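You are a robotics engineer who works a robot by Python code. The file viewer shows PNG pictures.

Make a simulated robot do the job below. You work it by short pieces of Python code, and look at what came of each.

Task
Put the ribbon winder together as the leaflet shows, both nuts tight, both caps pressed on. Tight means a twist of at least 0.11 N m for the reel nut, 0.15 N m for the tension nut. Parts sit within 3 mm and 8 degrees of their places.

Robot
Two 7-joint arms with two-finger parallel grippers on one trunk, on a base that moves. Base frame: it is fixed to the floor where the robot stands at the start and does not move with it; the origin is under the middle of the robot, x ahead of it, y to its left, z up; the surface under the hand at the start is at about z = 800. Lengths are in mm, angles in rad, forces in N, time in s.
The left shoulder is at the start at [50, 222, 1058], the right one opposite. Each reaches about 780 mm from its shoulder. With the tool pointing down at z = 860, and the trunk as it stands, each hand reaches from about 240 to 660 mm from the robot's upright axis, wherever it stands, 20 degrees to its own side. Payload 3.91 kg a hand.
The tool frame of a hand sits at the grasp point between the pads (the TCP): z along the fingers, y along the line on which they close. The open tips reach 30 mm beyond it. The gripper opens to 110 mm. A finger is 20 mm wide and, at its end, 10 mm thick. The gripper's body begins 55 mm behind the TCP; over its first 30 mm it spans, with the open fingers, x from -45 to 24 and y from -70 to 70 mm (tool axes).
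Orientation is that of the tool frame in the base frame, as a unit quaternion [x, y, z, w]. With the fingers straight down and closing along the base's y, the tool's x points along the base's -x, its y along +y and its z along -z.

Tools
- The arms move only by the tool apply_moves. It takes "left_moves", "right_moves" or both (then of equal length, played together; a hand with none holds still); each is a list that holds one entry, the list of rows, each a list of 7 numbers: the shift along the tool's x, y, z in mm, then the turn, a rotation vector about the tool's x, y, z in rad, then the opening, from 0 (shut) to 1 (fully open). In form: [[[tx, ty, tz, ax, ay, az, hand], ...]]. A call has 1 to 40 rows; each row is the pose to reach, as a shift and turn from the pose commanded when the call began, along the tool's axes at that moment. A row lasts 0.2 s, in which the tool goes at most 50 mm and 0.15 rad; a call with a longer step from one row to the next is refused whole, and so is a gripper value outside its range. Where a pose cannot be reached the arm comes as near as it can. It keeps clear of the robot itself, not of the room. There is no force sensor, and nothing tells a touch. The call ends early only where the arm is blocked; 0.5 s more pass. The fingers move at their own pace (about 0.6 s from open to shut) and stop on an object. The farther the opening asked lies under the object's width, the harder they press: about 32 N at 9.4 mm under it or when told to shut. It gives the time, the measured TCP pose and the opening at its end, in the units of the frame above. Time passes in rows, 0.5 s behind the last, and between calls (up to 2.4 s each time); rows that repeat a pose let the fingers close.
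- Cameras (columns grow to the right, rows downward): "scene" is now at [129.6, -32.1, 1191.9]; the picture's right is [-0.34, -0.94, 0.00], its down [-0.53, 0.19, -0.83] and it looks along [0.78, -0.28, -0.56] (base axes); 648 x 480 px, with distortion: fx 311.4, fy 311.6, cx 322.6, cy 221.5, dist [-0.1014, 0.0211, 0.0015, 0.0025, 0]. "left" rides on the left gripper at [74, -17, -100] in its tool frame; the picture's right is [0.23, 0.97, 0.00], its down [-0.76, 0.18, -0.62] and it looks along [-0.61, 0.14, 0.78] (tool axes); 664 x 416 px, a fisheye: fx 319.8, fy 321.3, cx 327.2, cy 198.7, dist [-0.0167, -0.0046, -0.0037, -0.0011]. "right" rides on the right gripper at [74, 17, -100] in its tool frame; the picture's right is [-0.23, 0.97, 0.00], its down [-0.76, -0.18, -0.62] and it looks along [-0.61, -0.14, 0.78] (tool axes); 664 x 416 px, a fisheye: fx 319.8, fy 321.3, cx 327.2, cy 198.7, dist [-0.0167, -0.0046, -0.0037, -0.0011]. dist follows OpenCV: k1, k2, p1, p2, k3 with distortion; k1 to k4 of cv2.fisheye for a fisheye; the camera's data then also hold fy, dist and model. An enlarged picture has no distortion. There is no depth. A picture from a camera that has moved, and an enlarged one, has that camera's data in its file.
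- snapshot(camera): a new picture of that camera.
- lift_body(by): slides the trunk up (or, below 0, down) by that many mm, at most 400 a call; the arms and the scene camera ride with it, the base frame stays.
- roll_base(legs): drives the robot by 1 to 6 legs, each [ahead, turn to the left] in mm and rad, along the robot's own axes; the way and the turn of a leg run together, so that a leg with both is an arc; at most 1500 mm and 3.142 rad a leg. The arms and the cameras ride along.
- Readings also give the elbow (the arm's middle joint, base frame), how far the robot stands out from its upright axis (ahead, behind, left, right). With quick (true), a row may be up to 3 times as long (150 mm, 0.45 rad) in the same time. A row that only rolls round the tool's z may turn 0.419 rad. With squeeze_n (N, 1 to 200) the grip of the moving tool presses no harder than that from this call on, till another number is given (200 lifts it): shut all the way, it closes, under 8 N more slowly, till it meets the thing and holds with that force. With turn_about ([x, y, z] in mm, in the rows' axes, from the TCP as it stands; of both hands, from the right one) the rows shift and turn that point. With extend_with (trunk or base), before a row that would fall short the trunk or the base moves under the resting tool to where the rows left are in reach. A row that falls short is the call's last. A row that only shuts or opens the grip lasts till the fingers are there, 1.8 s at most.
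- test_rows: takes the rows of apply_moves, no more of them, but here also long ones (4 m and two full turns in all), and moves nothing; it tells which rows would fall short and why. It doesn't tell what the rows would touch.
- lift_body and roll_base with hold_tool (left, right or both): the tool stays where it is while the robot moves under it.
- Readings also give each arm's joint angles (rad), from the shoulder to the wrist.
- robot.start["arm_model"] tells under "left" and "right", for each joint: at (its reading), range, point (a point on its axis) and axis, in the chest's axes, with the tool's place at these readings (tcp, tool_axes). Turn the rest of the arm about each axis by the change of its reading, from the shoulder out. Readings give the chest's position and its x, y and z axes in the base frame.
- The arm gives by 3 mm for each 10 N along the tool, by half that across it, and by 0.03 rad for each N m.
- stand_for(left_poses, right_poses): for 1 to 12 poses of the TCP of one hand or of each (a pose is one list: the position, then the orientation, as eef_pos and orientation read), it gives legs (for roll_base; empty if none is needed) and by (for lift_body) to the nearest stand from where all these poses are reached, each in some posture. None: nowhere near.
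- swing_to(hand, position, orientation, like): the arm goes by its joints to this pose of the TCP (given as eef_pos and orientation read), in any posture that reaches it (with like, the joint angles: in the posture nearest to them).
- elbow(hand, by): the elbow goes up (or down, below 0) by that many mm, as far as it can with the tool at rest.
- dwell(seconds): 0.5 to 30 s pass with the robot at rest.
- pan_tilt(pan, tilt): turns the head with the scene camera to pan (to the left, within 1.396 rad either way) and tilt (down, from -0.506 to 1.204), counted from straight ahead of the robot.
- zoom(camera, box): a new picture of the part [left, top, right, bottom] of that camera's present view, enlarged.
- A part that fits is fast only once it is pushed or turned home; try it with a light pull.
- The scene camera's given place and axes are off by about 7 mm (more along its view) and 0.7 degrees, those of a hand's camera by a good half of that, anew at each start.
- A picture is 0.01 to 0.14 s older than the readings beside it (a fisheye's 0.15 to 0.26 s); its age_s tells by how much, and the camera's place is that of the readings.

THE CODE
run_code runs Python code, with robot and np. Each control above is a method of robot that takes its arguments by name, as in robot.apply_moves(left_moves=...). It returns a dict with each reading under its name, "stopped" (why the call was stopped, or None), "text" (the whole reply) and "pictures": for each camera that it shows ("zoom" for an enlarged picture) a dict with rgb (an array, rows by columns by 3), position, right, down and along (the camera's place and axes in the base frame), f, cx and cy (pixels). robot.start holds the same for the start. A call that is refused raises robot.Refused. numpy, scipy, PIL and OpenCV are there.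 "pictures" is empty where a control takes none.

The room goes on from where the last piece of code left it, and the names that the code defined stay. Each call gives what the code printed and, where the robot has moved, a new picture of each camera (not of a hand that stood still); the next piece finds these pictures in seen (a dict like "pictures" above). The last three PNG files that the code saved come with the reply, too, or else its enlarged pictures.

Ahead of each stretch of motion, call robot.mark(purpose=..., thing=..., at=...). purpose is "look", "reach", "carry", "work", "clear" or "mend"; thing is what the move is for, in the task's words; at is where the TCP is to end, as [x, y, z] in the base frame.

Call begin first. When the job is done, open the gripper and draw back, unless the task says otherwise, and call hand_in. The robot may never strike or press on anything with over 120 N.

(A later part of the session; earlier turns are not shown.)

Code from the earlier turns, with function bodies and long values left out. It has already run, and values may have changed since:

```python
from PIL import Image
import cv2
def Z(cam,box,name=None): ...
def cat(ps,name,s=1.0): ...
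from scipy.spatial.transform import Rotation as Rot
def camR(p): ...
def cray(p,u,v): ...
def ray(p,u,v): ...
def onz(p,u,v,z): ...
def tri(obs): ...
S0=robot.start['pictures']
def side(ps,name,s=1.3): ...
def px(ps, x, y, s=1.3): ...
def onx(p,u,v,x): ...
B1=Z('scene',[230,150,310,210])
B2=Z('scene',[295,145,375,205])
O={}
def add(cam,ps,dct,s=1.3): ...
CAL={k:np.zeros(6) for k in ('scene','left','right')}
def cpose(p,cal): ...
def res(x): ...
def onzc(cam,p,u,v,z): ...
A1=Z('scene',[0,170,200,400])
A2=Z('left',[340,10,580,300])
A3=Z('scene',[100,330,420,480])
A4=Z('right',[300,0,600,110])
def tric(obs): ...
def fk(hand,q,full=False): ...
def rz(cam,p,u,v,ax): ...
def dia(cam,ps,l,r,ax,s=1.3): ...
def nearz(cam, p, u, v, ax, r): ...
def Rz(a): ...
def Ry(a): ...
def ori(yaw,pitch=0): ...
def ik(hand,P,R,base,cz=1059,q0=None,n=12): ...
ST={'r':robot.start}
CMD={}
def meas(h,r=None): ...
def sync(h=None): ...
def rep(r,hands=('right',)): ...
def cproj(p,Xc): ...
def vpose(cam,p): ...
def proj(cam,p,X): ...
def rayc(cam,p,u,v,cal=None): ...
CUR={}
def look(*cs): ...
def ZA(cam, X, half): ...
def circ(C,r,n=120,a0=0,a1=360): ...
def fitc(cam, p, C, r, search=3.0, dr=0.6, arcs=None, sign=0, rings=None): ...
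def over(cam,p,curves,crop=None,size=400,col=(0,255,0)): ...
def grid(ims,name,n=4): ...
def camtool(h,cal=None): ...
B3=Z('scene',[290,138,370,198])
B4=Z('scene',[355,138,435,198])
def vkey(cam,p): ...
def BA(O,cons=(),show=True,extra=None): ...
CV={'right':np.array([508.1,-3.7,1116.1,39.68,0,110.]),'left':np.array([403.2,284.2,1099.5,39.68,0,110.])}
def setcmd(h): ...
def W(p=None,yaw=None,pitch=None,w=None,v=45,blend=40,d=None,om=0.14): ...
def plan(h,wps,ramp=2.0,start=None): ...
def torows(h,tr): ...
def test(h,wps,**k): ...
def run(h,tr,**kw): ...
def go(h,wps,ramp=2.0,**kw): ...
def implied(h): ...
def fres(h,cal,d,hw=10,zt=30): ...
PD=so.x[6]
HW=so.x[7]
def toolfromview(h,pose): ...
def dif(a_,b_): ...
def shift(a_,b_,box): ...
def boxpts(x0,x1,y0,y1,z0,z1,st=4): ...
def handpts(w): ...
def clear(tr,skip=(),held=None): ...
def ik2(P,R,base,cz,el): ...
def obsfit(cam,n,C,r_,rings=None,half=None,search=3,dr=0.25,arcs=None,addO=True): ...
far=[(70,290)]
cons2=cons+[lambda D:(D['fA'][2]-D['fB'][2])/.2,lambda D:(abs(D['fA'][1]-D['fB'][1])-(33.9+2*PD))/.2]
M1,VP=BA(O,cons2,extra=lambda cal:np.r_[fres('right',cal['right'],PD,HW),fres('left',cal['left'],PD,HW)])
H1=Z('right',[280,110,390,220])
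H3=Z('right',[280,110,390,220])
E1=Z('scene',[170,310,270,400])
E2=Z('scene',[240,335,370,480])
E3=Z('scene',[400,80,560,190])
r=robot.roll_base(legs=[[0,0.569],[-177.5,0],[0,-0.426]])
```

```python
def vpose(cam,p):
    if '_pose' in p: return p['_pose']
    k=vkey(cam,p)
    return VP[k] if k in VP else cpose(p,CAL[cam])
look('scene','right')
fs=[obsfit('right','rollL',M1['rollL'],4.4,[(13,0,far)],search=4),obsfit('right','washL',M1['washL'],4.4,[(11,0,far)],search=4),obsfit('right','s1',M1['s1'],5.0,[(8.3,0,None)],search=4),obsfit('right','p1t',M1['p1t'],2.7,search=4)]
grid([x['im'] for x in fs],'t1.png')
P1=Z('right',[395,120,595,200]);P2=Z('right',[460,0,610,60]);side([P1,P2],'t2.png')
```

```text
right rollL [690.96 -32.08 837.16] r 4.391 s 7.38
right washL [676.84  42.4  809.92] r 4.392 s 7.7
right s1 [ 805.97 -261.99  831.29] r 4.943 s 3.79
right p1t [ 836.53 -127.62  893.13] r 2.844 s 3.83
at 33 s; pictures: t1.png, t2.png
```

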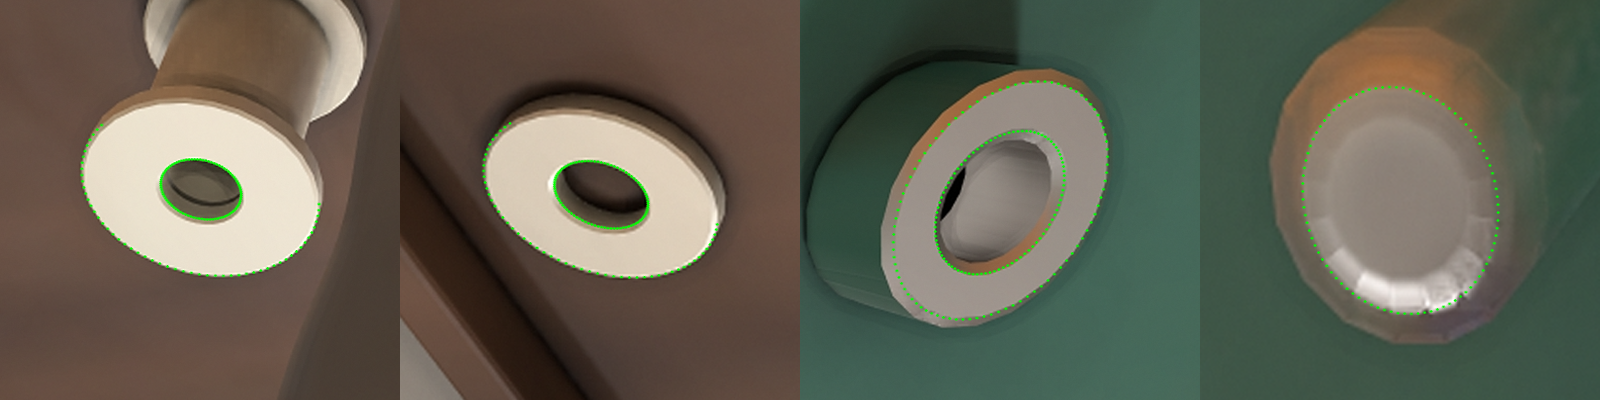

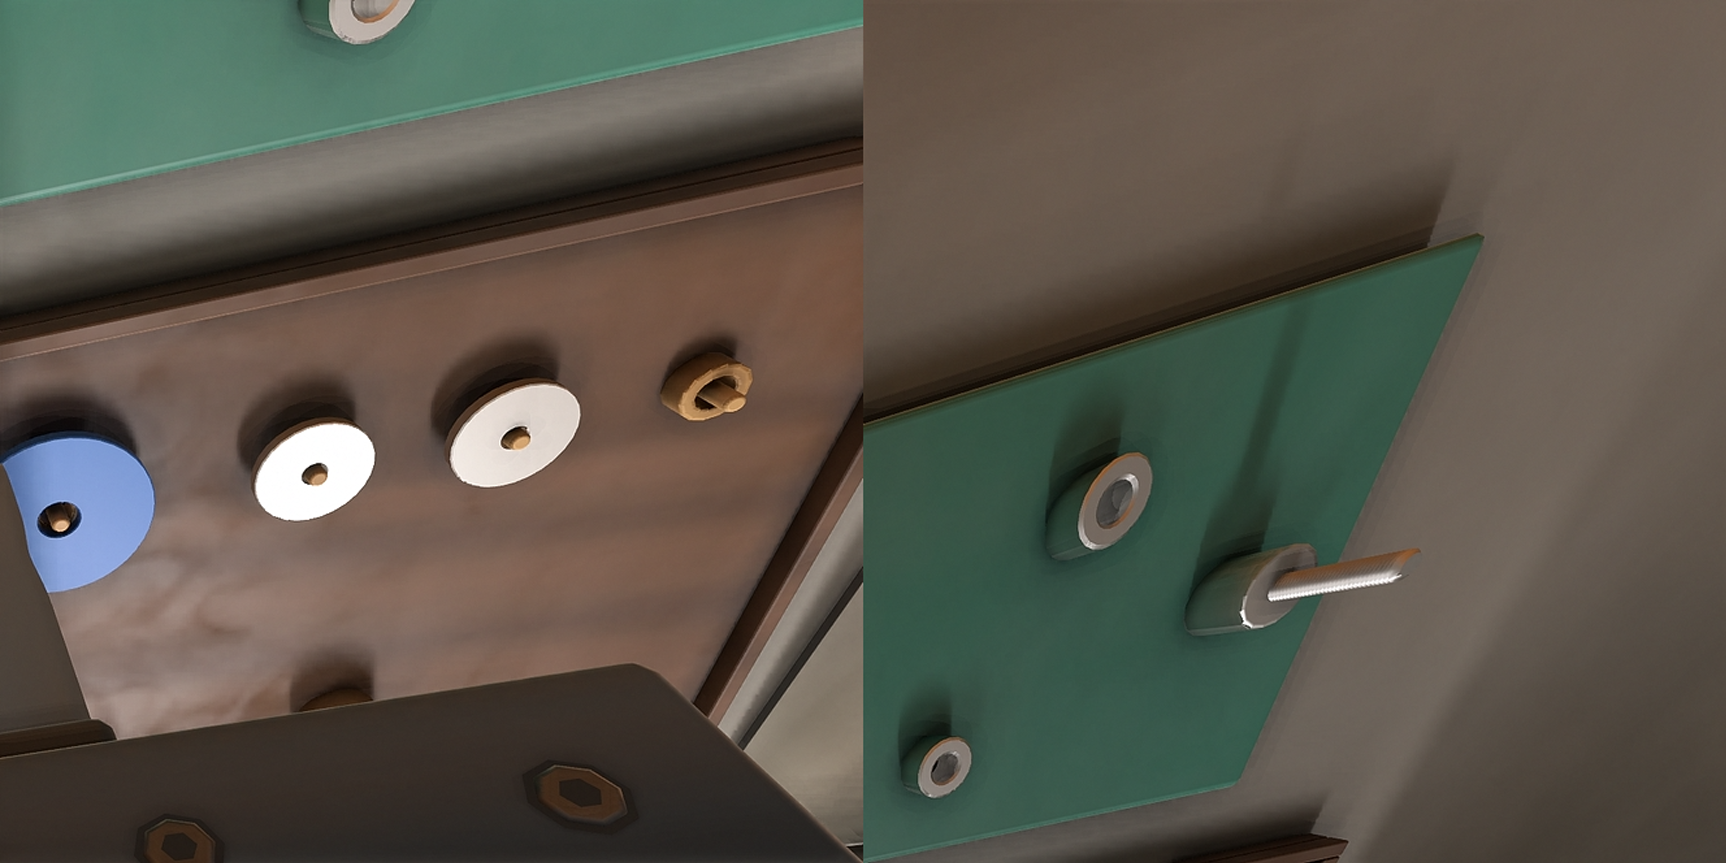

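```python
add('right',[P1,P2],dict(blue2=(60,525),disc1=(317,478),disc2=(519,440),peg=(735,403),s2=(1118,500),ttop=(1410,563)))
def reBA(show=False):
    global M1,VP
    M1,VP=BA(O,cons2,show=show,extra=lambda cal:np.r_[fres('right',cal['right'],PD,HW),fres('left',cal['left'],PD,HW)])
reBA(True)
def truetool(h='right',verbose=True):
    Pt,Rt=toolfromview(h,vpose(h,CUR[h]))
    if verbose: print('true tool',Pt,'minus cmd',Pt-CMD[h][0],'rot mrad',1000*Rot.from_matrix(Rt@CMD[h][1].T).as_rotvec())
    return Pt,Rt
CV['right'][:5]=[777.5,-138.7,955,-180,0];setcmd('right');Pt,Rt=truetool()
CV['left'][:5]=[233.2,253.3,1099.6,70.1,0];setcmd('left')
def inhand(p,Rt=None,h='right'):
    Rt=CMD[h][1] if Rt is None else Rt;t_,R=camtool(h);q=dict(p);q['_pose']=(Rt@t_,Rt@R);return q
Hh=Z('right',[295,118,365,190])
for pic in (H1,H3,Hh):
    g=fitc('right',inhand(pic),[0,0,-27.6],10.93,search=2,arcs=[(120,240)],dr=.3,rings=[(4.36,0,[(-70,70)])]);print(g['C'],g['r'],g['s'])
Image.fromarray(over('right',inhand(Hh),g['draw'],size=700)).save('t1.png')
```

```text
cost 56.35604865470276 n 126
scene [ 1.72  1.88 -3.5 ] [ 1.46 -0.8   0.2 ]
left [-0.48 -3.49  1.7 ] [2.93 7.94 2.5 ]
right [-1.37 -0.08  6.62] [ 6.11  0.01 -0.14]
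felt [492.29 -10.19 812.78]; spool [ 518.66 -107.74  870.74]; blue1 [ 681.3  -112.63  821.58]; rollL [692.14 -30.65 837.12]; washL [678.56  43.59 810.01]; trayFL [739.64  66.25 816.41]; p1b [ 837.04 -126.91  816.61]; p2b [ 835.5  -200.21  816.56]; handle [ 410.92 -287.89  839.15]; pinA [ 444.99 -320.95  863.32]; pinB [ 444.23 -375.74  863.51]; nut2 [ 479.83 -385.43  822.74]; nut1 [ 475.29 -269.46  823.01]; cpin [ 486.46 -340.19  855.92]; csq [ 529.03 -344.02  815.77]; core [ 555.49 -293.12  832.86]; spin [ 511.99 -217.46  878.71]; washR [ 607.82 -274.74  809.99]; peg [ 679.97 -378.    821.78]; disc2 [ 680.34 -322.94  821.36]; rollR [ 618.95 -157.42  837.07]; blue2 [ 680.55 -192.82  821.66]; disc1 [ 680.34 -267.79  821.48]; s1 [ 805.93 -261.    831.45]; s2 [ 861.24 -297.53  831.4 ]; ttop [ 832.06 -347.12  866.9 ]; p2t [ 835.46 -200.12  859.55]; p1t [ 837.19 -126.86  893.71]; fA [ 617.9  -294.21  841.5 ]; fB [ 598.39 -258.48  841.57]; 
true tool [ 779.25 -137.68  954.03] minus cmd [ 1.75  1.02 -0.97] rot mrad [ 0.87 -0.31  2.27]
[ -0.28  -0.13 -27.6 ] 10.947059078447042 7.77443880090221
[ -0.3   -0.11 -27.6 ] 10.95738327109489 7.658835258592552
[ -0.32  -0.04 -27.6 ] 10.957741193792131 5.976606661890119
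at 33 s; pictures: t1.png
```

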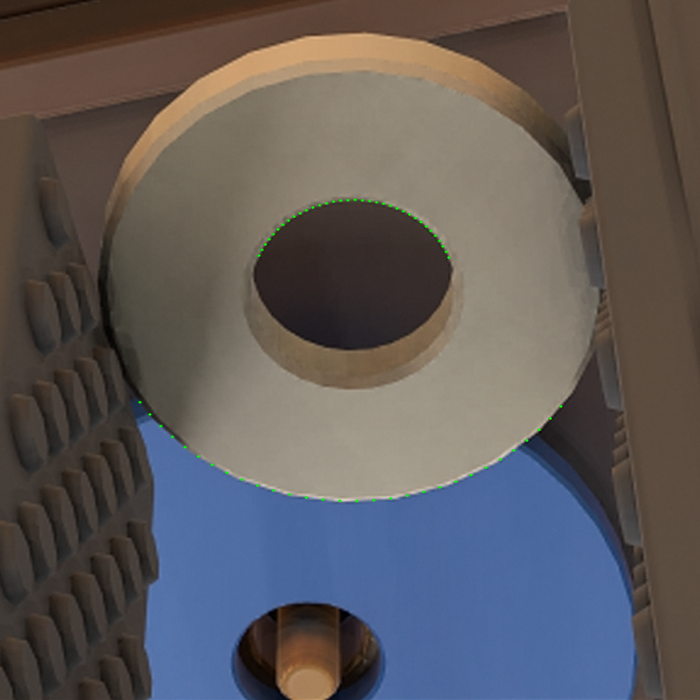

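```python
OFF=np.array([1.75,1.0,-0.97])
T=np.array([837.2,-126.85,893.7])+[0.3,0.1,33]-OFF
robot.mark(purpose='carry',thing='white washer',at=[T[0],T[1],848])
wp=[W(T+[0,0,18],v=30,blend=12),W(T,v=10)];test('right',wp+[W(T-[0,0,80])]);go('right',wp)
look('scene','right')
H1=Z('right',[295,115,365,185]);H2=ZA('scene',[837,-127,895],35);side([H1,H2],'t1.png')
```

```text
8 rows
every row is in reach
t=34.1 right pos [ 836.8 -126.7  927.4] err [ 1.05  1.05 -0.27] rot err(mrad) [2. 0. 6.] w 21.2 q [-0.58  2.1  -0.49  0.74 -0.4   1.33  0.25] elbow [ 558.6 -192.8 1167.6] chest z 1057.5
at 34 s; pictures: scene, right, t1.png
```

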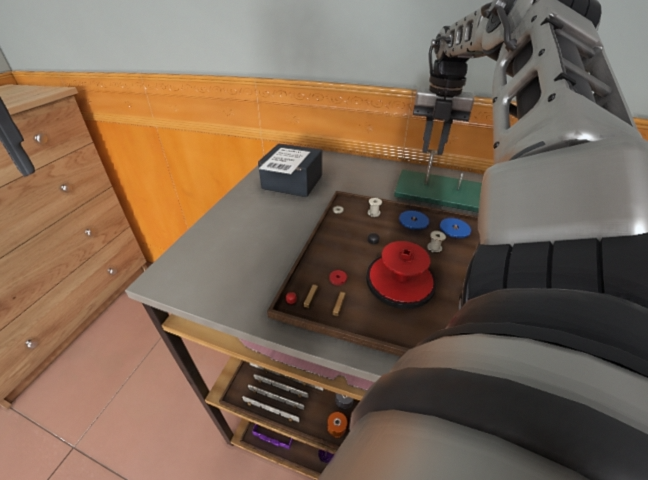

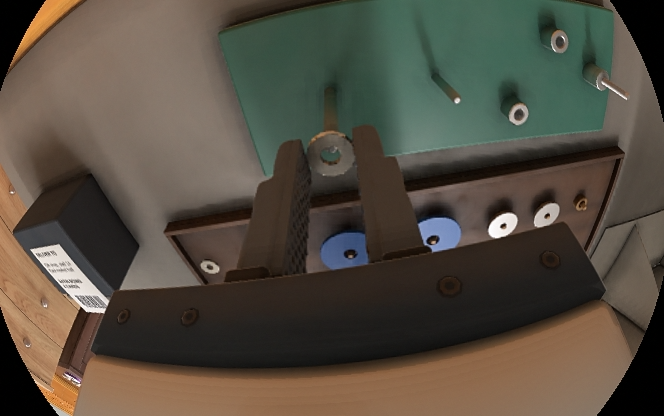

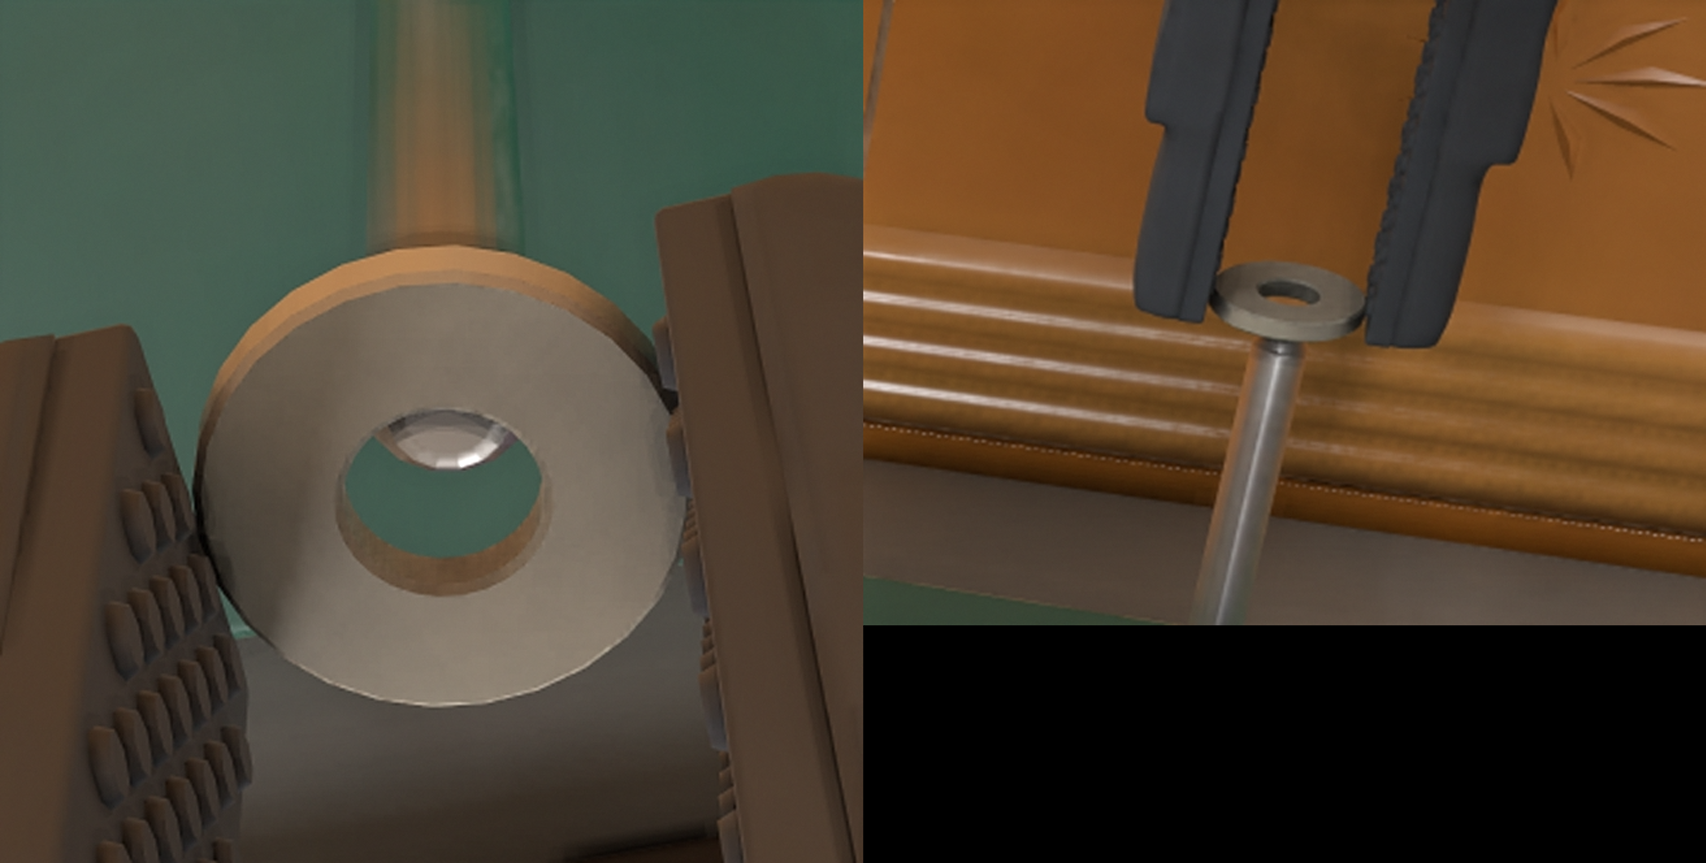

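```python
LM={'s1':(4.95,[(8.25,0,None)]),'s2':(4.95,[(8.25,0,None)]),'p1t':(2.85,[]),'p2t':(1.85,[]),'ttop':(2.0,[]),'washL':(4.4,[(11,0,far)]),'rollL':(4.4,[(13,0,far)]),'rollR':(4.4,[(13,0,far)]),'felt':(3.4,[(13.8,0,far)]),'core':(6.4,[(14.9,0,far)])}
def marks(ns,cam='right',name='t1.png',extra=(),search=3):
    fs=[obsfit(cam,n,M1[n],LM[n][0],LM[n][1],search=search,dr=0.15) for n in ns]
    grid([x['im'] for x in fs]+list(extra),name);return fs
fs=marks(['s1','s2','p2t','ttop','washL'])
P1=Z('right',[405,185,600,265]);Image.fromarray(P1['rgb']).save('t2.png')
```

```text
right s1 [ 805.45 -259.48  831.45] r 4.884 s 4.74
right s2 [ 860.16 -295.8   831.4 ] r 4.898 s 3.78
right p2t [ 835.01 -198.85  859.55] r 1.7 s 4.54
right ttop [ 830.9  -344.67  866.9 ] r 2.022 s 2.87
right washL [679.19  44.31 810.01] r 4.364 s 7.6
at 34 s; pictures: t1.png, t2.png
```

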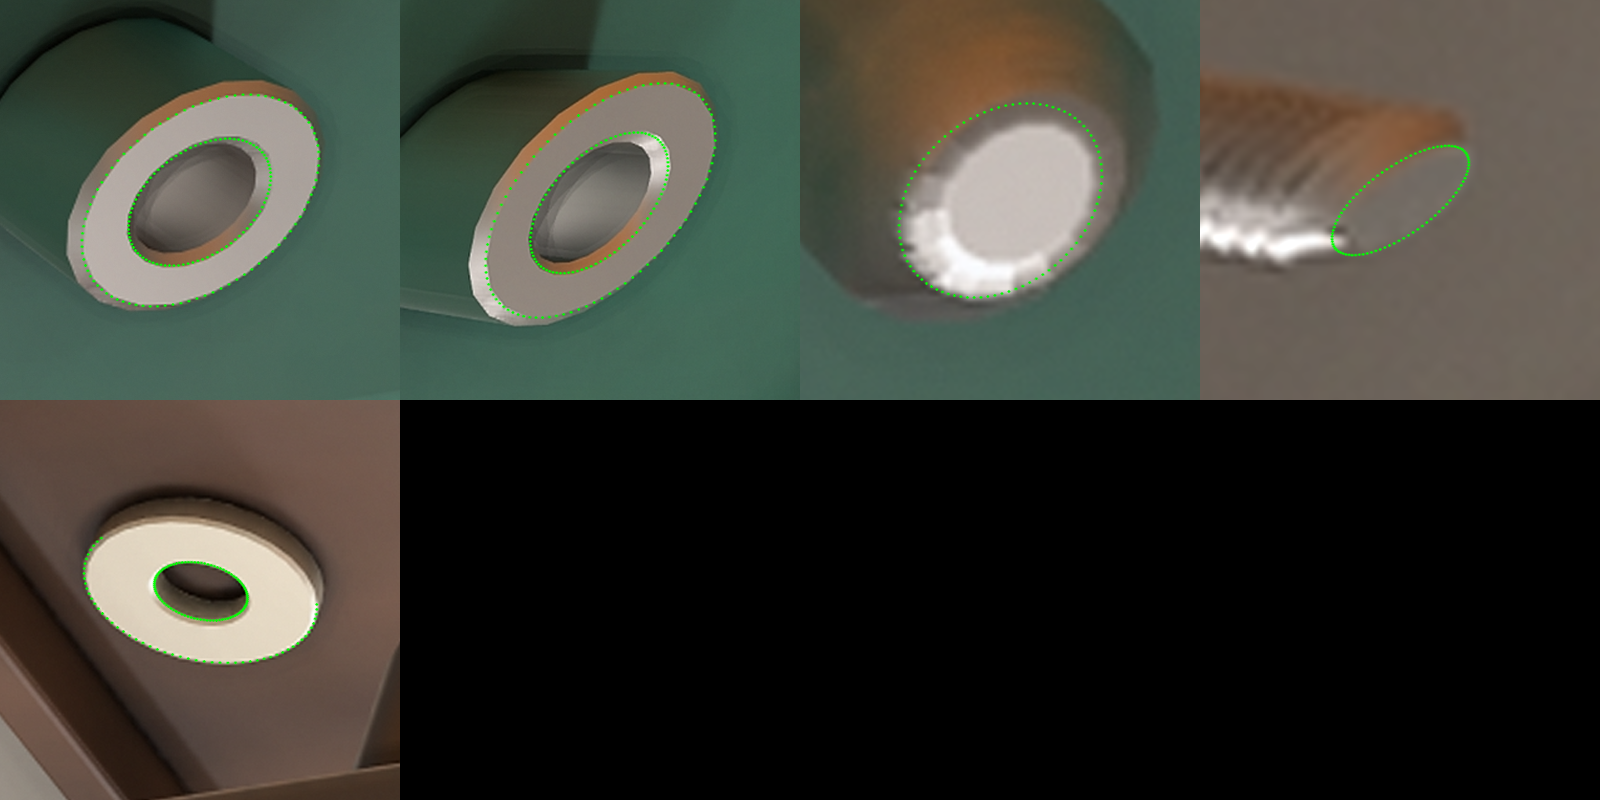

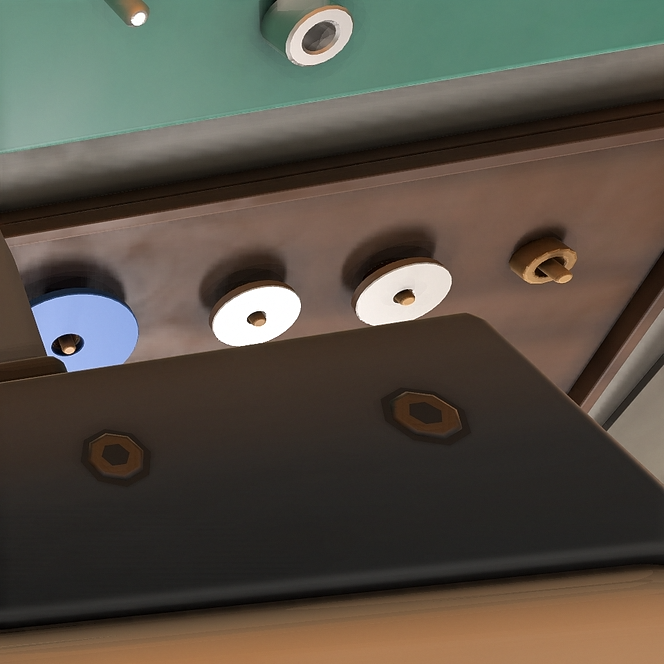

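```python
O['p2t'].pop();LM['p2t']=(1.3,[]);LM['p1t']=(2.0,[])
f1=obsfit('right','p2t',M1['p2t'],1.3,search=2.5,dr=.1)
add('right',P1,dict(blue2=(69,350),disc1=(259,321),disc2=(408,299),peg=(565,278)))
reBA(True);Pt,Rt=truetool()
g=fitc('right',H1,M1['p1t']-[0,0,.4],2.85,search=1,dr=.02,arcs=[(135,225)]);print('post rim',g['C'])
gw=fitc('right',H1,Pt+[-.3,-.1,-27.6],10.95,search=1,arcs=[(120,240)],dr=.3,rings=[(4.37,0,[(-70,70)])]);print('washer',gw['C'],gw['r'])
Image.fromarray(over('right',H1,g['draw']+gw['draw']+[circ(M1['p1t']-[0,0,z],4) for z in (10,16)],size=700)).save('t1.png')
```

```text
right p2t [ 834.79 -198.96  859.55] r 1.444 s 4.94
cost 61.31147698987643 n 135
scene [ 1.73  1.91 -3.5 ] [ 1.22 -0.98  0.32]
left [-0.55 -3.47  1.71] [3.08 8.34 2.63]
right [-1.46 -0.05  6.61] [ 6.32  0.62 -0.12]
felt [492.2  -10.07 812.7 ]; spool [ 518.59 -107.64  870.62]; blue1 [ 681.13 -112.48  821.51]; rollL [692.1  -30.53 836.98]; washL [678.57  43.75 809.83]; trayFL [739.6   66.4  816.27]; p1b [ 836.85 -126.82  816.49]; p2b [ 835.21 -200.03  816.45]; handle [ 410.83 -287.77  839.03]; pinA [ 444.91 -320.83  863.18]; pinB [ 444.15 -375.62  863.36]; nut2 [ 479.73 -385.28  822.6 ]; nut1 [ 475.18 -269.32  822.89]; cpin [ 486.37 -340.06  855.77]; csq [ 528.92 -343.86  815.64]; core [ 555.37 -292.97  832.73]; spin [ 511.89 -217.34  878.59]; washR [ 607.68 -274.57  809.85]; peg [ 679.7  -377.73  821.71]; disc2 [ 680.2  -322.79  821.2 ]; rollR [ 618.8  -157.26  836.98]; blue2 [ 680.4  -192.64  821.62]; disc1 [ 680.23 -267.63  821.29]; s1 [ 805.69 -260.83  831.31]; s2 [ 860.83 -297.26  831.3 ]; ttop [ 831.54 -346.54  866.98]; p2t [ 835.14 -199.93  859.56]; p1t [ 837.   -126.78  893.52]; fA [ 617.78 -294.04  841.38]; fB [ 598.25 -258.3   841.45]; 
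true tool [ 837.5  -126.56  928.29] minus cmd [1.75 1.19 0.62] rot mrad [ 1.78 -0.14  9.55]
post rim [ 837.09 -126.85  893.12]
washer [ 837.2  -126.55  900.69] 10.962629746988705
at 34 s; pictures: t1.png
```

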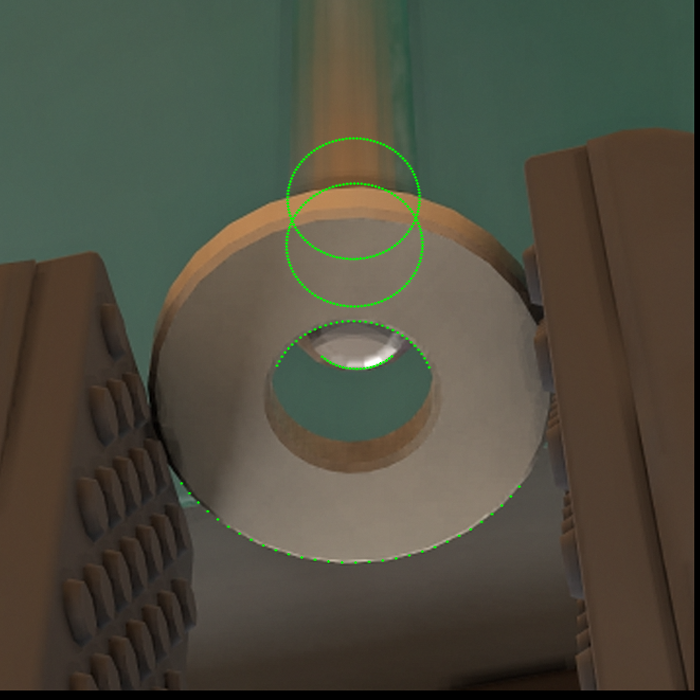

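```python
go('right',[W(d=[-.15,-.25,-3],v=4,blend=1),W(d=[0,0,-7],v=4,blend=1),W(d=[0,0,-35],v=10)],ramp=1)
look('scene','right')
H1=Z('right',[295,115,365,185]);H2=ZA('scene',[837,-127,855],45);side([H1,H2],'t1.png')
```

```text
t=35.9 right pos [ 836.1 -127.2  881.4] err [ 0.5   0.8  -1.27] rot err(mrad) [4. 0. 6.] w 21.2 q [-0.65  2.06 -0.45  0.78 -0.4   1.23  0.25] elbow [ 569.  -191.  1152.2] chest z 1057.5
at 36 s; pictures: scene, right, t1.png
```

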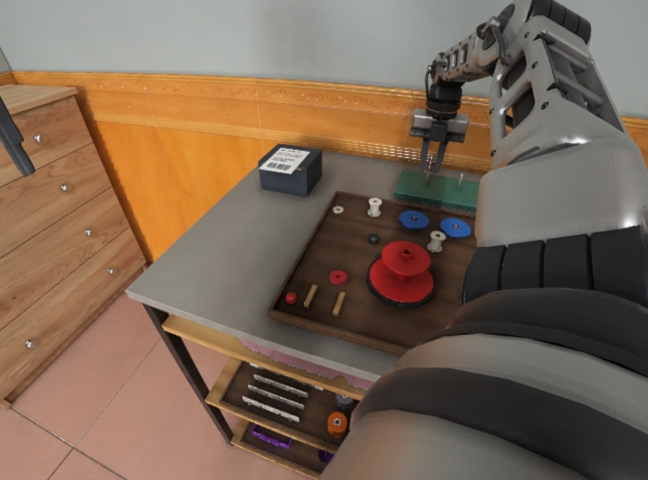

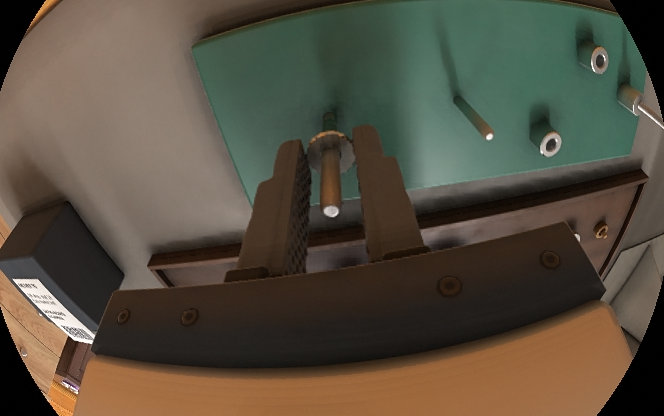

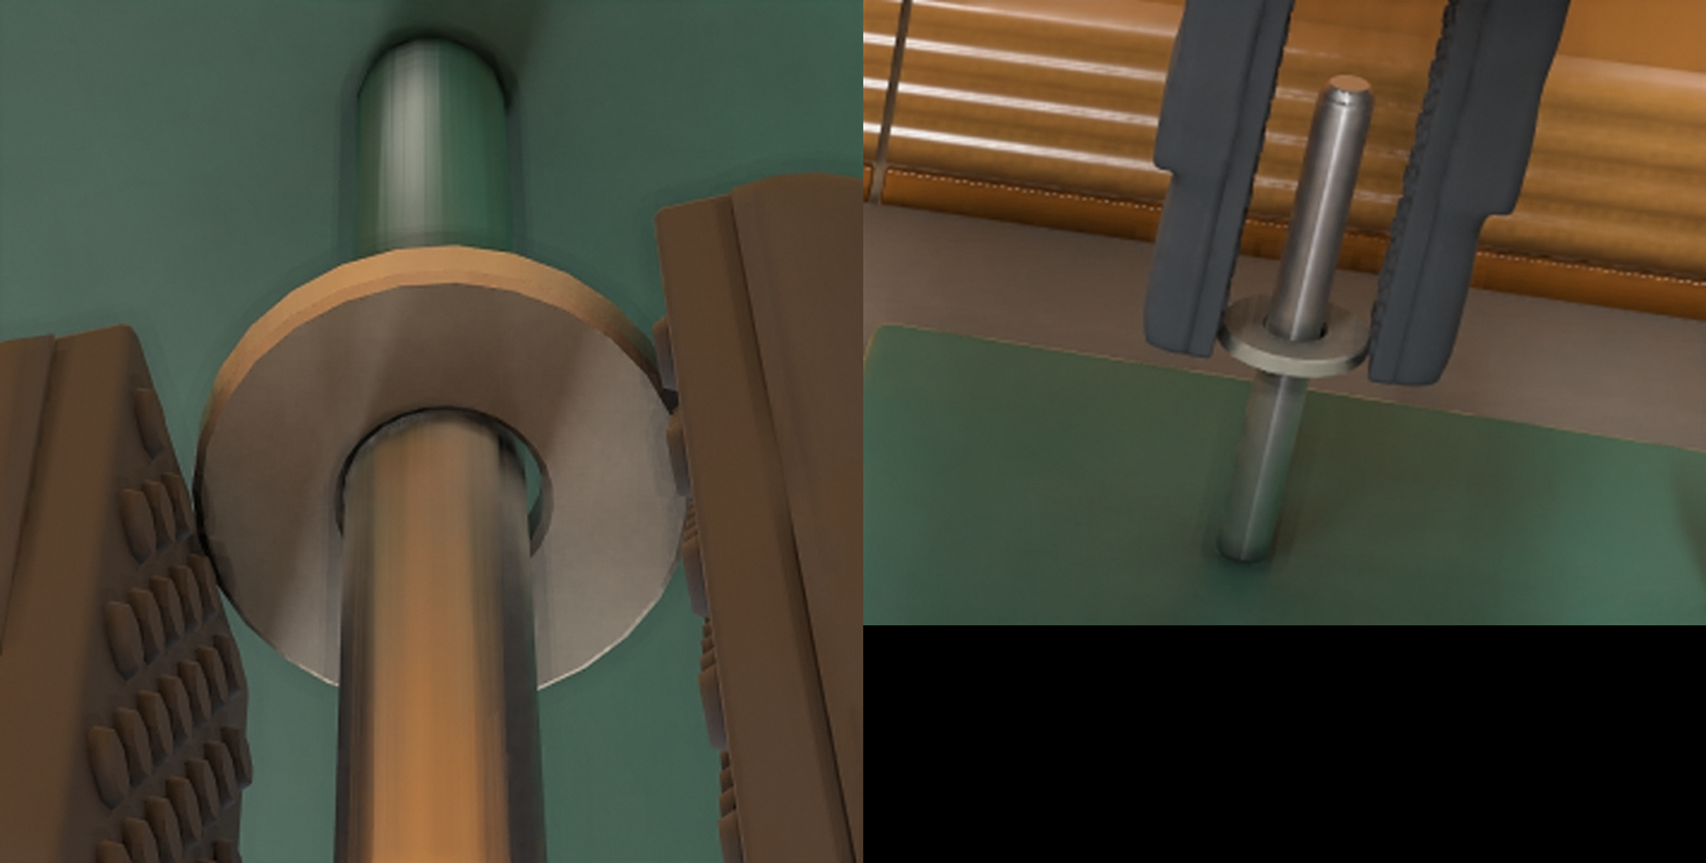

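```python
go('right',[W(d=[0,.3,-36],v=12)],ramp=1.5)
robot.mark(purpose='clear',thing='white washer',at=[836,-127,945])
go('right',[W(w=32)],ramp=0)
OFF=np.array([1.7,0.8,0.0])
T=M1['washL']+[0,0,27.6+30]-OFF
robot.mark(purpose='reach',thing='second white washer',at=(T-[0,0,30]).tolist())
wp=[W(d=[0,0,115],v=40,blend=28),W([700,20,915],yaw=-100,blend=30),W(T,yaw=-90,v=25)]
tr=plan('right',wp);clear(tr);test('right',wp);run('right',tr)
look('scene','right')
fs=marks(['washL','rollL'],extra=[cv2.resize(ZA('scene',[837,-127,830],40)['rgb'],(400,400))])
```

```text
t=37.2 right pos [ 836.1 -127.3  846.1] err [ 0.5   0.4  -0.57] rot err(mrad) [ 2. -2.  8.] w 21.2 q [-0.77  2.02 -0.36  0.77 -0.39  1.17  0.25] elbow [ 571.3 -188.1 1131.8] chest z 1057.5
t=37.7 right pos [ 836.  -127.4  846.2] err [ 0.4   0.3  -0.47] rot err(mrad) [ 2. -2.  8.] w 32.1 q [-0.77  2.02 -0.37  0.77 -0.39  1.17  0.25] elbow [ 571.3 -188.1 1131.8] chest z 1057.5
clearance [('p1', 11.1), ('p2', 38.5), ('rollL', 45.1), ('s1', 95.7), ('blue1', 102.5)]
17 rows
every row is in reach
t=41.5 right pos [676.5  42.2 867.6] err [-0.37 -0.75  0.17] rot err(mrad) [-1.41 -4.24  7.07] w 32.1 q [-0.55  2.26 -0.15  1.5  -0.78  0.97 -0.54] elbow [ 538.5 -162.  1207.6] chest z 1057.9
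right washL [678.84  45.45 809.83] r 4.34 s 7.66
right rollL [692.28 -27.44 836.98] r 4.313 s 4.95
at 42 s; pictures: scene, right, t1.png
```

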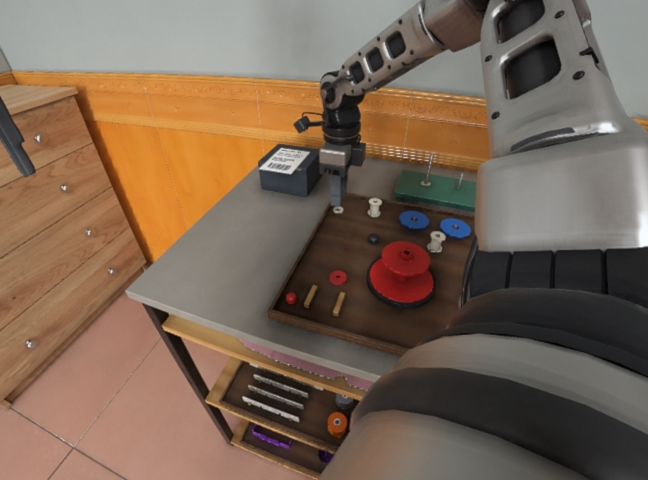

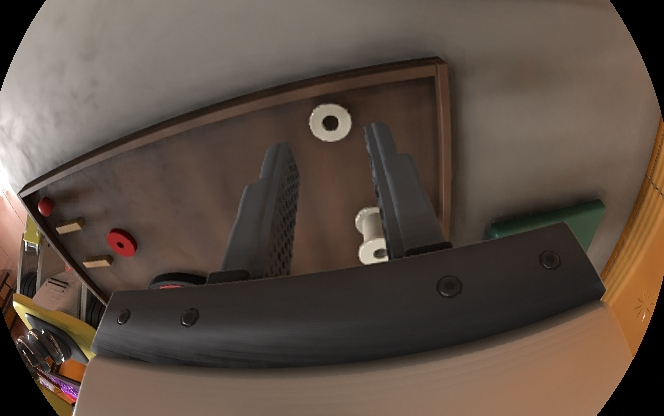

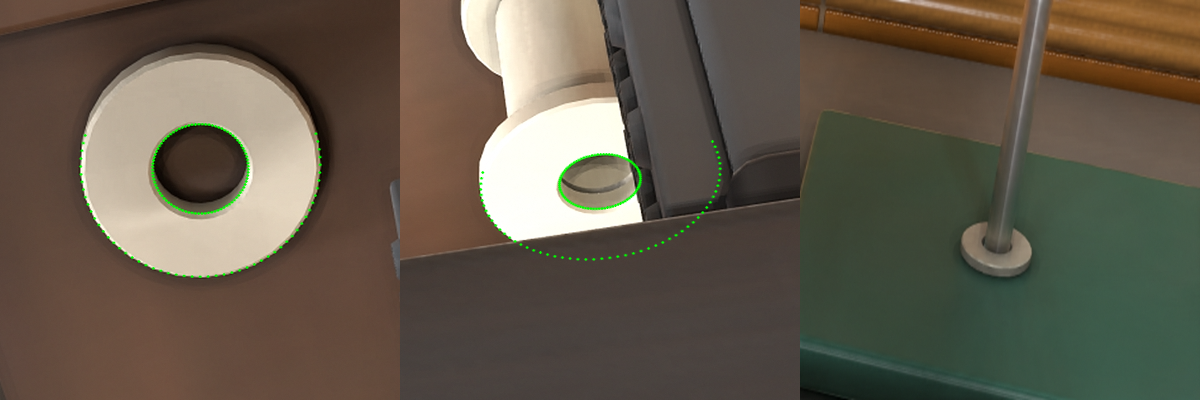

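```python
O['rollL'].pop()
def rel(pic,guess,r_,rtrue=None,Rt=None,**k):
    q=inhand(pic,Rt);g=fitc('right',q,guess,r_,**k);o=q['_pose'][0]
    if rtrue:
        g['C0']=g['C'];g['C']=o+(g['C']-o)*rtrue/g['r']
    g['im']=over('right',q,g['draw']);return g
wr=[o for o in O['washR'] if o[0]=='right'][-1][1]
kw=dict(search=2.5,dr=.4,arcs=[(75,285)],rings=[(4.37,0,[(-70,70)])])
g0=rel(wr,[0,1.6,-61.4],10.95,Rt=ori(-180),**kw);print(g0['C'],g0['r'])
g=rel(fs[0]['p'],[0,0,-58],10.95,rtrue=g0['r'],**kw);print(g['C0'],g['r'],g['C'])
grid([g0['im'],g['im']],'t1.png')
```

```text
[ -0.21   1.49 -61.4 ] 10.950281162377841
[  0.63   1.41 -58.  ] 11.02867978353399 [  0.73   1.9  -56.91]
at 42 s; pictures: t1.png
```

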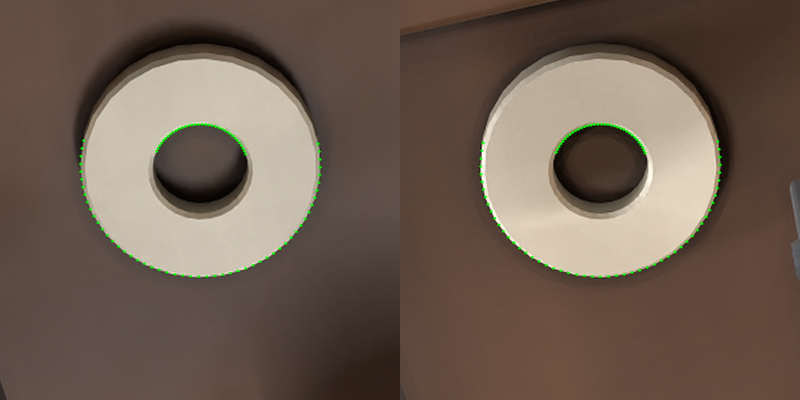

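```python
Pk=CV['right'][:3]+[0.7,1.7,-29.8]
robot.mark(purpose='reach',thing='second white washer',at=Pk.tolist())
go('right',[W(Pk+[0,0,8],w=30,v=16,blend=3),W(Pk,v=5)],ramp=1.5)
go('right',[W(w=0)],ramp=0,squeeze_n=15)
look('right');H1=Z('right',[295,118,365,190])
kw=dict(search=2,arcs=[(120,240)],dr=.3,rings=[(4.36,0,[(-70,70)])])
g=rel(H1,[0,0,-27.6],10.93,**kw);print(g['C'],g['r'])
hw=Rz(-90)@g['C']
OFF=np.array([1.7,0.8,0.3])
T=M1['p2t']+[0,0,33]-[hw[0],hw[1],0]-OFF
robot.mark(purpose='carry',thing='second white washer',at=[T[0],T[1],847])
wp=[W(d=[0,0,75],v=30,blend=35),W([775,-190,935],yaw=-175,blend=40),W(T+[0,0,20],yaw=-180,v=30,blend=12),W(T,v=10)]
tr=plan('right',wp);tr2=tr.copy();tr2[:,5]=21;clear(tr2);test('right',wp);run('right',tr)
look('scene','right')
H1=Z('right',[295,115,365,185]);H2=ZA('scene',M1['p2t'],35);side([H1,H2],'t2.png')
fs=marks(['s1','s2','p1t','ttop'])
```

```text
t=42.8 right pos [677.4  46.1 838. ] err [-0.17  1.45  0.37] rot err(mrad) [-1.41 -4.24  4.24] w 30.2 q [-0.64  2.25 -0.12  1.48 -0.77  0.9  -0.54] elbow [ 544.5 -150.9 1196.5] chest z 1057.8
t=43.9 right pos [677.1  46.1 838.1] err [-0.47  1.45  0.47] rot err(mrad) [ 1.41 -4.24  4.24] w 21.1 q [-0.64  2.25 -0.12  1.48 -0.77  0.9  -0.54] elbow [ 544.6 -151.1 1194.6] chest z 1057.8
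[ -0.01  -1.21 -27.6 ] 10.956506951446222
clearance [('p2', 7.4), ('p1', 44.4), ('s1', 45.6), ('rollL', 49.6), ('blue1', 74.5)]
18 rows
every row is in reach
t=47.9 right pos [ 836.  -200.   892.1] err [ 1.35  0.74 -0.16] rot err(mrad) [ 4. -2.  8.] w 21.1 q [-0.34  2.   -0.73  0.82 -0.46  1.24  0.15] elbow [ 558.1 -236.8 1156.5] chest z 1057.6
right s1 [ 806.93 -260.73  831.31] r 4.852 s 7.27
right s2 [ 861.15 -296.62  831.3 ] r 4.868 s 3.9
right p1t [ 838.48 -129.41  893.52] r 2.1 s 4.45
right ttop [ 832.46 -344.98  866.98] r 1.947 s 3.63
at 48 s; pictures: scene, right, t2.png, t1.png
```

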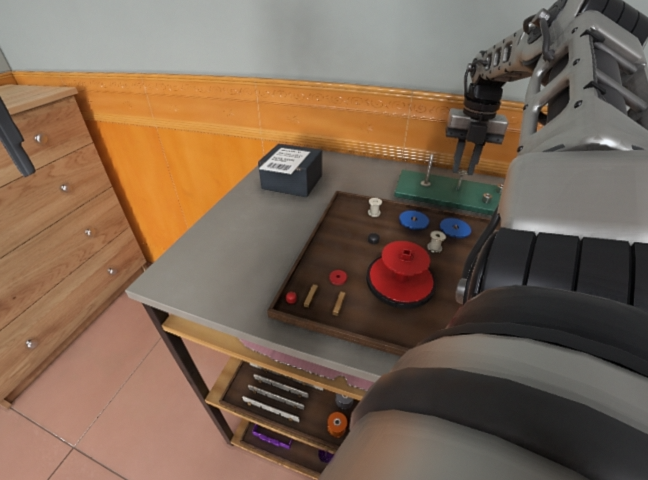

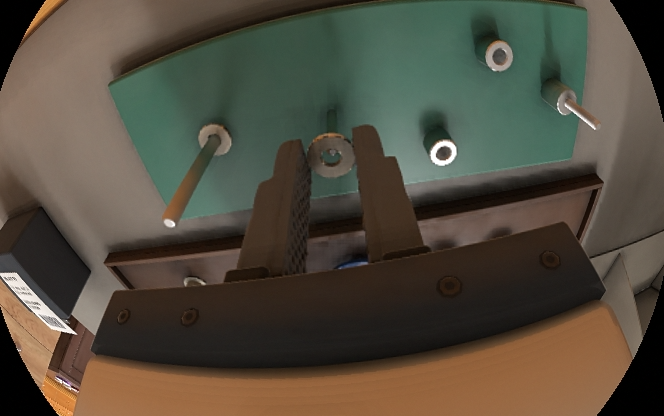

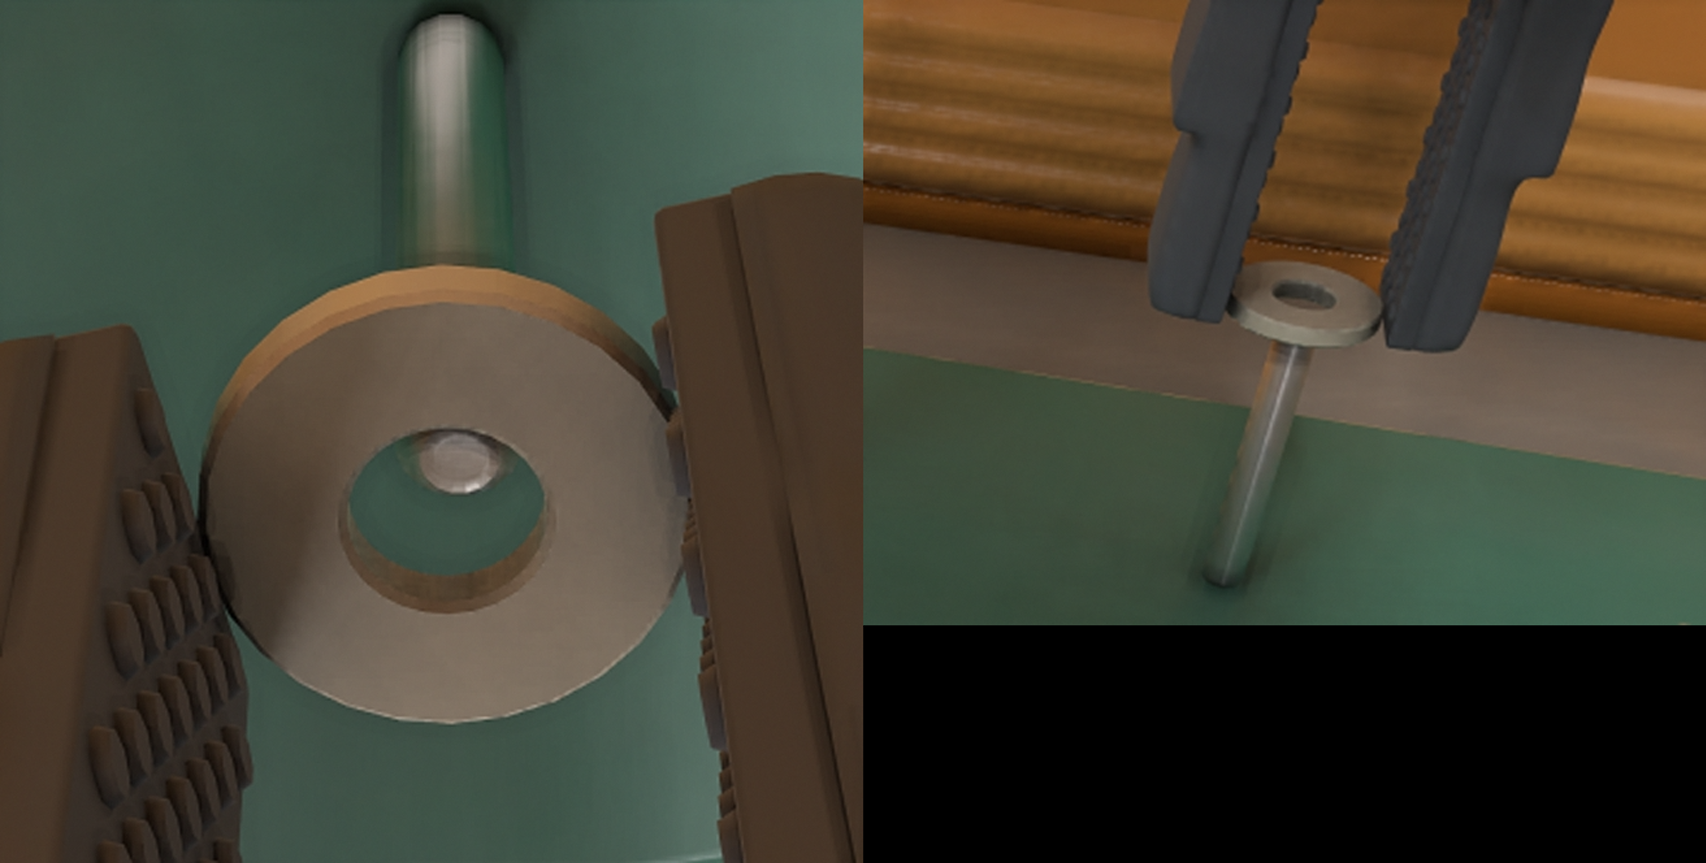

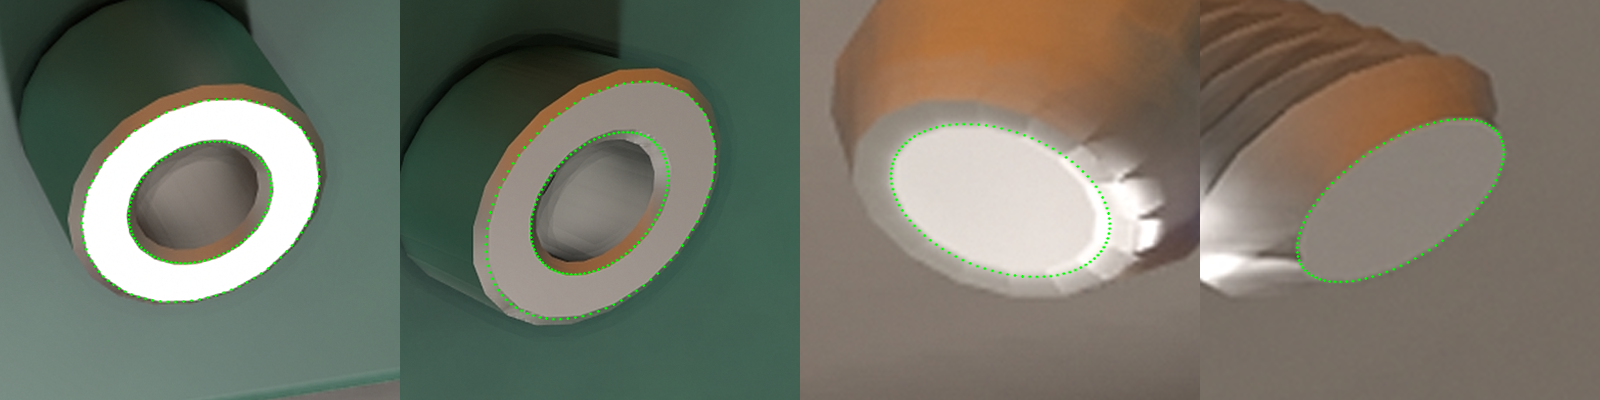

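```python
O['p2t'].append(('right',)+px([H1,H2],462,465)+(0.0004,))
reBA(False);Pt,Rt=truetool();print({k:M1[k] for k in('p1t','p2t','p1b','p2b','s1','s2','ttop')})
gw=fitc('right',H1,Pt+[-1.2,0,-27.6],10.95,search=1,arcs=[(120,240)],dr=.3,rings=[(4.37,0,[(-70,70)])]);print('washer',gw['C'],gw['r'])
dlt=M1['p2t']-gw['C'];dz=M1['p2b'][2]+0.8-(Pt[2]-30);print(dlt,dz)
assert np.hypot(*dlt[:2])<1.5
go('right',[W(d=[dlt[0],dlt[1],-3],v=4,blend=1),W(d=[0,0,-5],v=5,blend=1),W(d=[0,0,dz+8],v=12)],ramp=1.2)
look('right');H3=Z('right',[285,105,375,195])
robot.mark(purpose='clear',thing='second white washer',at=[835,-200,930])
go('right',[W(w=32)],ramp=0)
H4=ZA('scene',[836,-180,830],70);side([H3,H4],'t1.png')
```

```text
true tool [ 836.77 -199.56  891.64] minus cmd [ 2.12  1.18 -0.62] rot mrad [ 2.41 -3.88  8.95]
{'p1t': array([ 837.12, -126.62,  892.76]), 'p2t': array([ 835.15, -200.07,  858.9 ]), 'p1b': array([ 836.95, -126.73,  815.8 ]), 'p2b': array([ 835.28, -200.07,  815.78]), 's1': array([ 805.78, -260.85,  830.69]), 's2': array([ 860.89, -297.24,  830.76]), 'ttop': array([ 831.57, -346.63,  866.51])}
washer [ 835.66 -199.47  864.04] 10.955287188525697
[-0.51 -0.6  -5.14] -45.06040581259674
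t=49.7 right pos [ 834.4 -200.7  845.7] err [ 0.27  0.63 -1.5 ] rot err(mrad) [ 4. -2.  8.] w 21.1 q [-0.41  1.93 -0.66  0.82 -0.48  1.16  0.16] elbow [ 567.1 -236.9 1136. ] chest z 1057.6
t=50.2 right pos [ 834.4 -200.6  845.9] err [ 0.27  0.73 -1.3 ] rot err(mrad) [ 4. -2.  8.] w 31.7 q [-0.41  1.93 -0.66  0.82 -0.48  1.15  0.16] elbow [ 567.3 -237.  1135.8] chest z 1057.6
at 50 s; pictures: scene, right, t1.png
```

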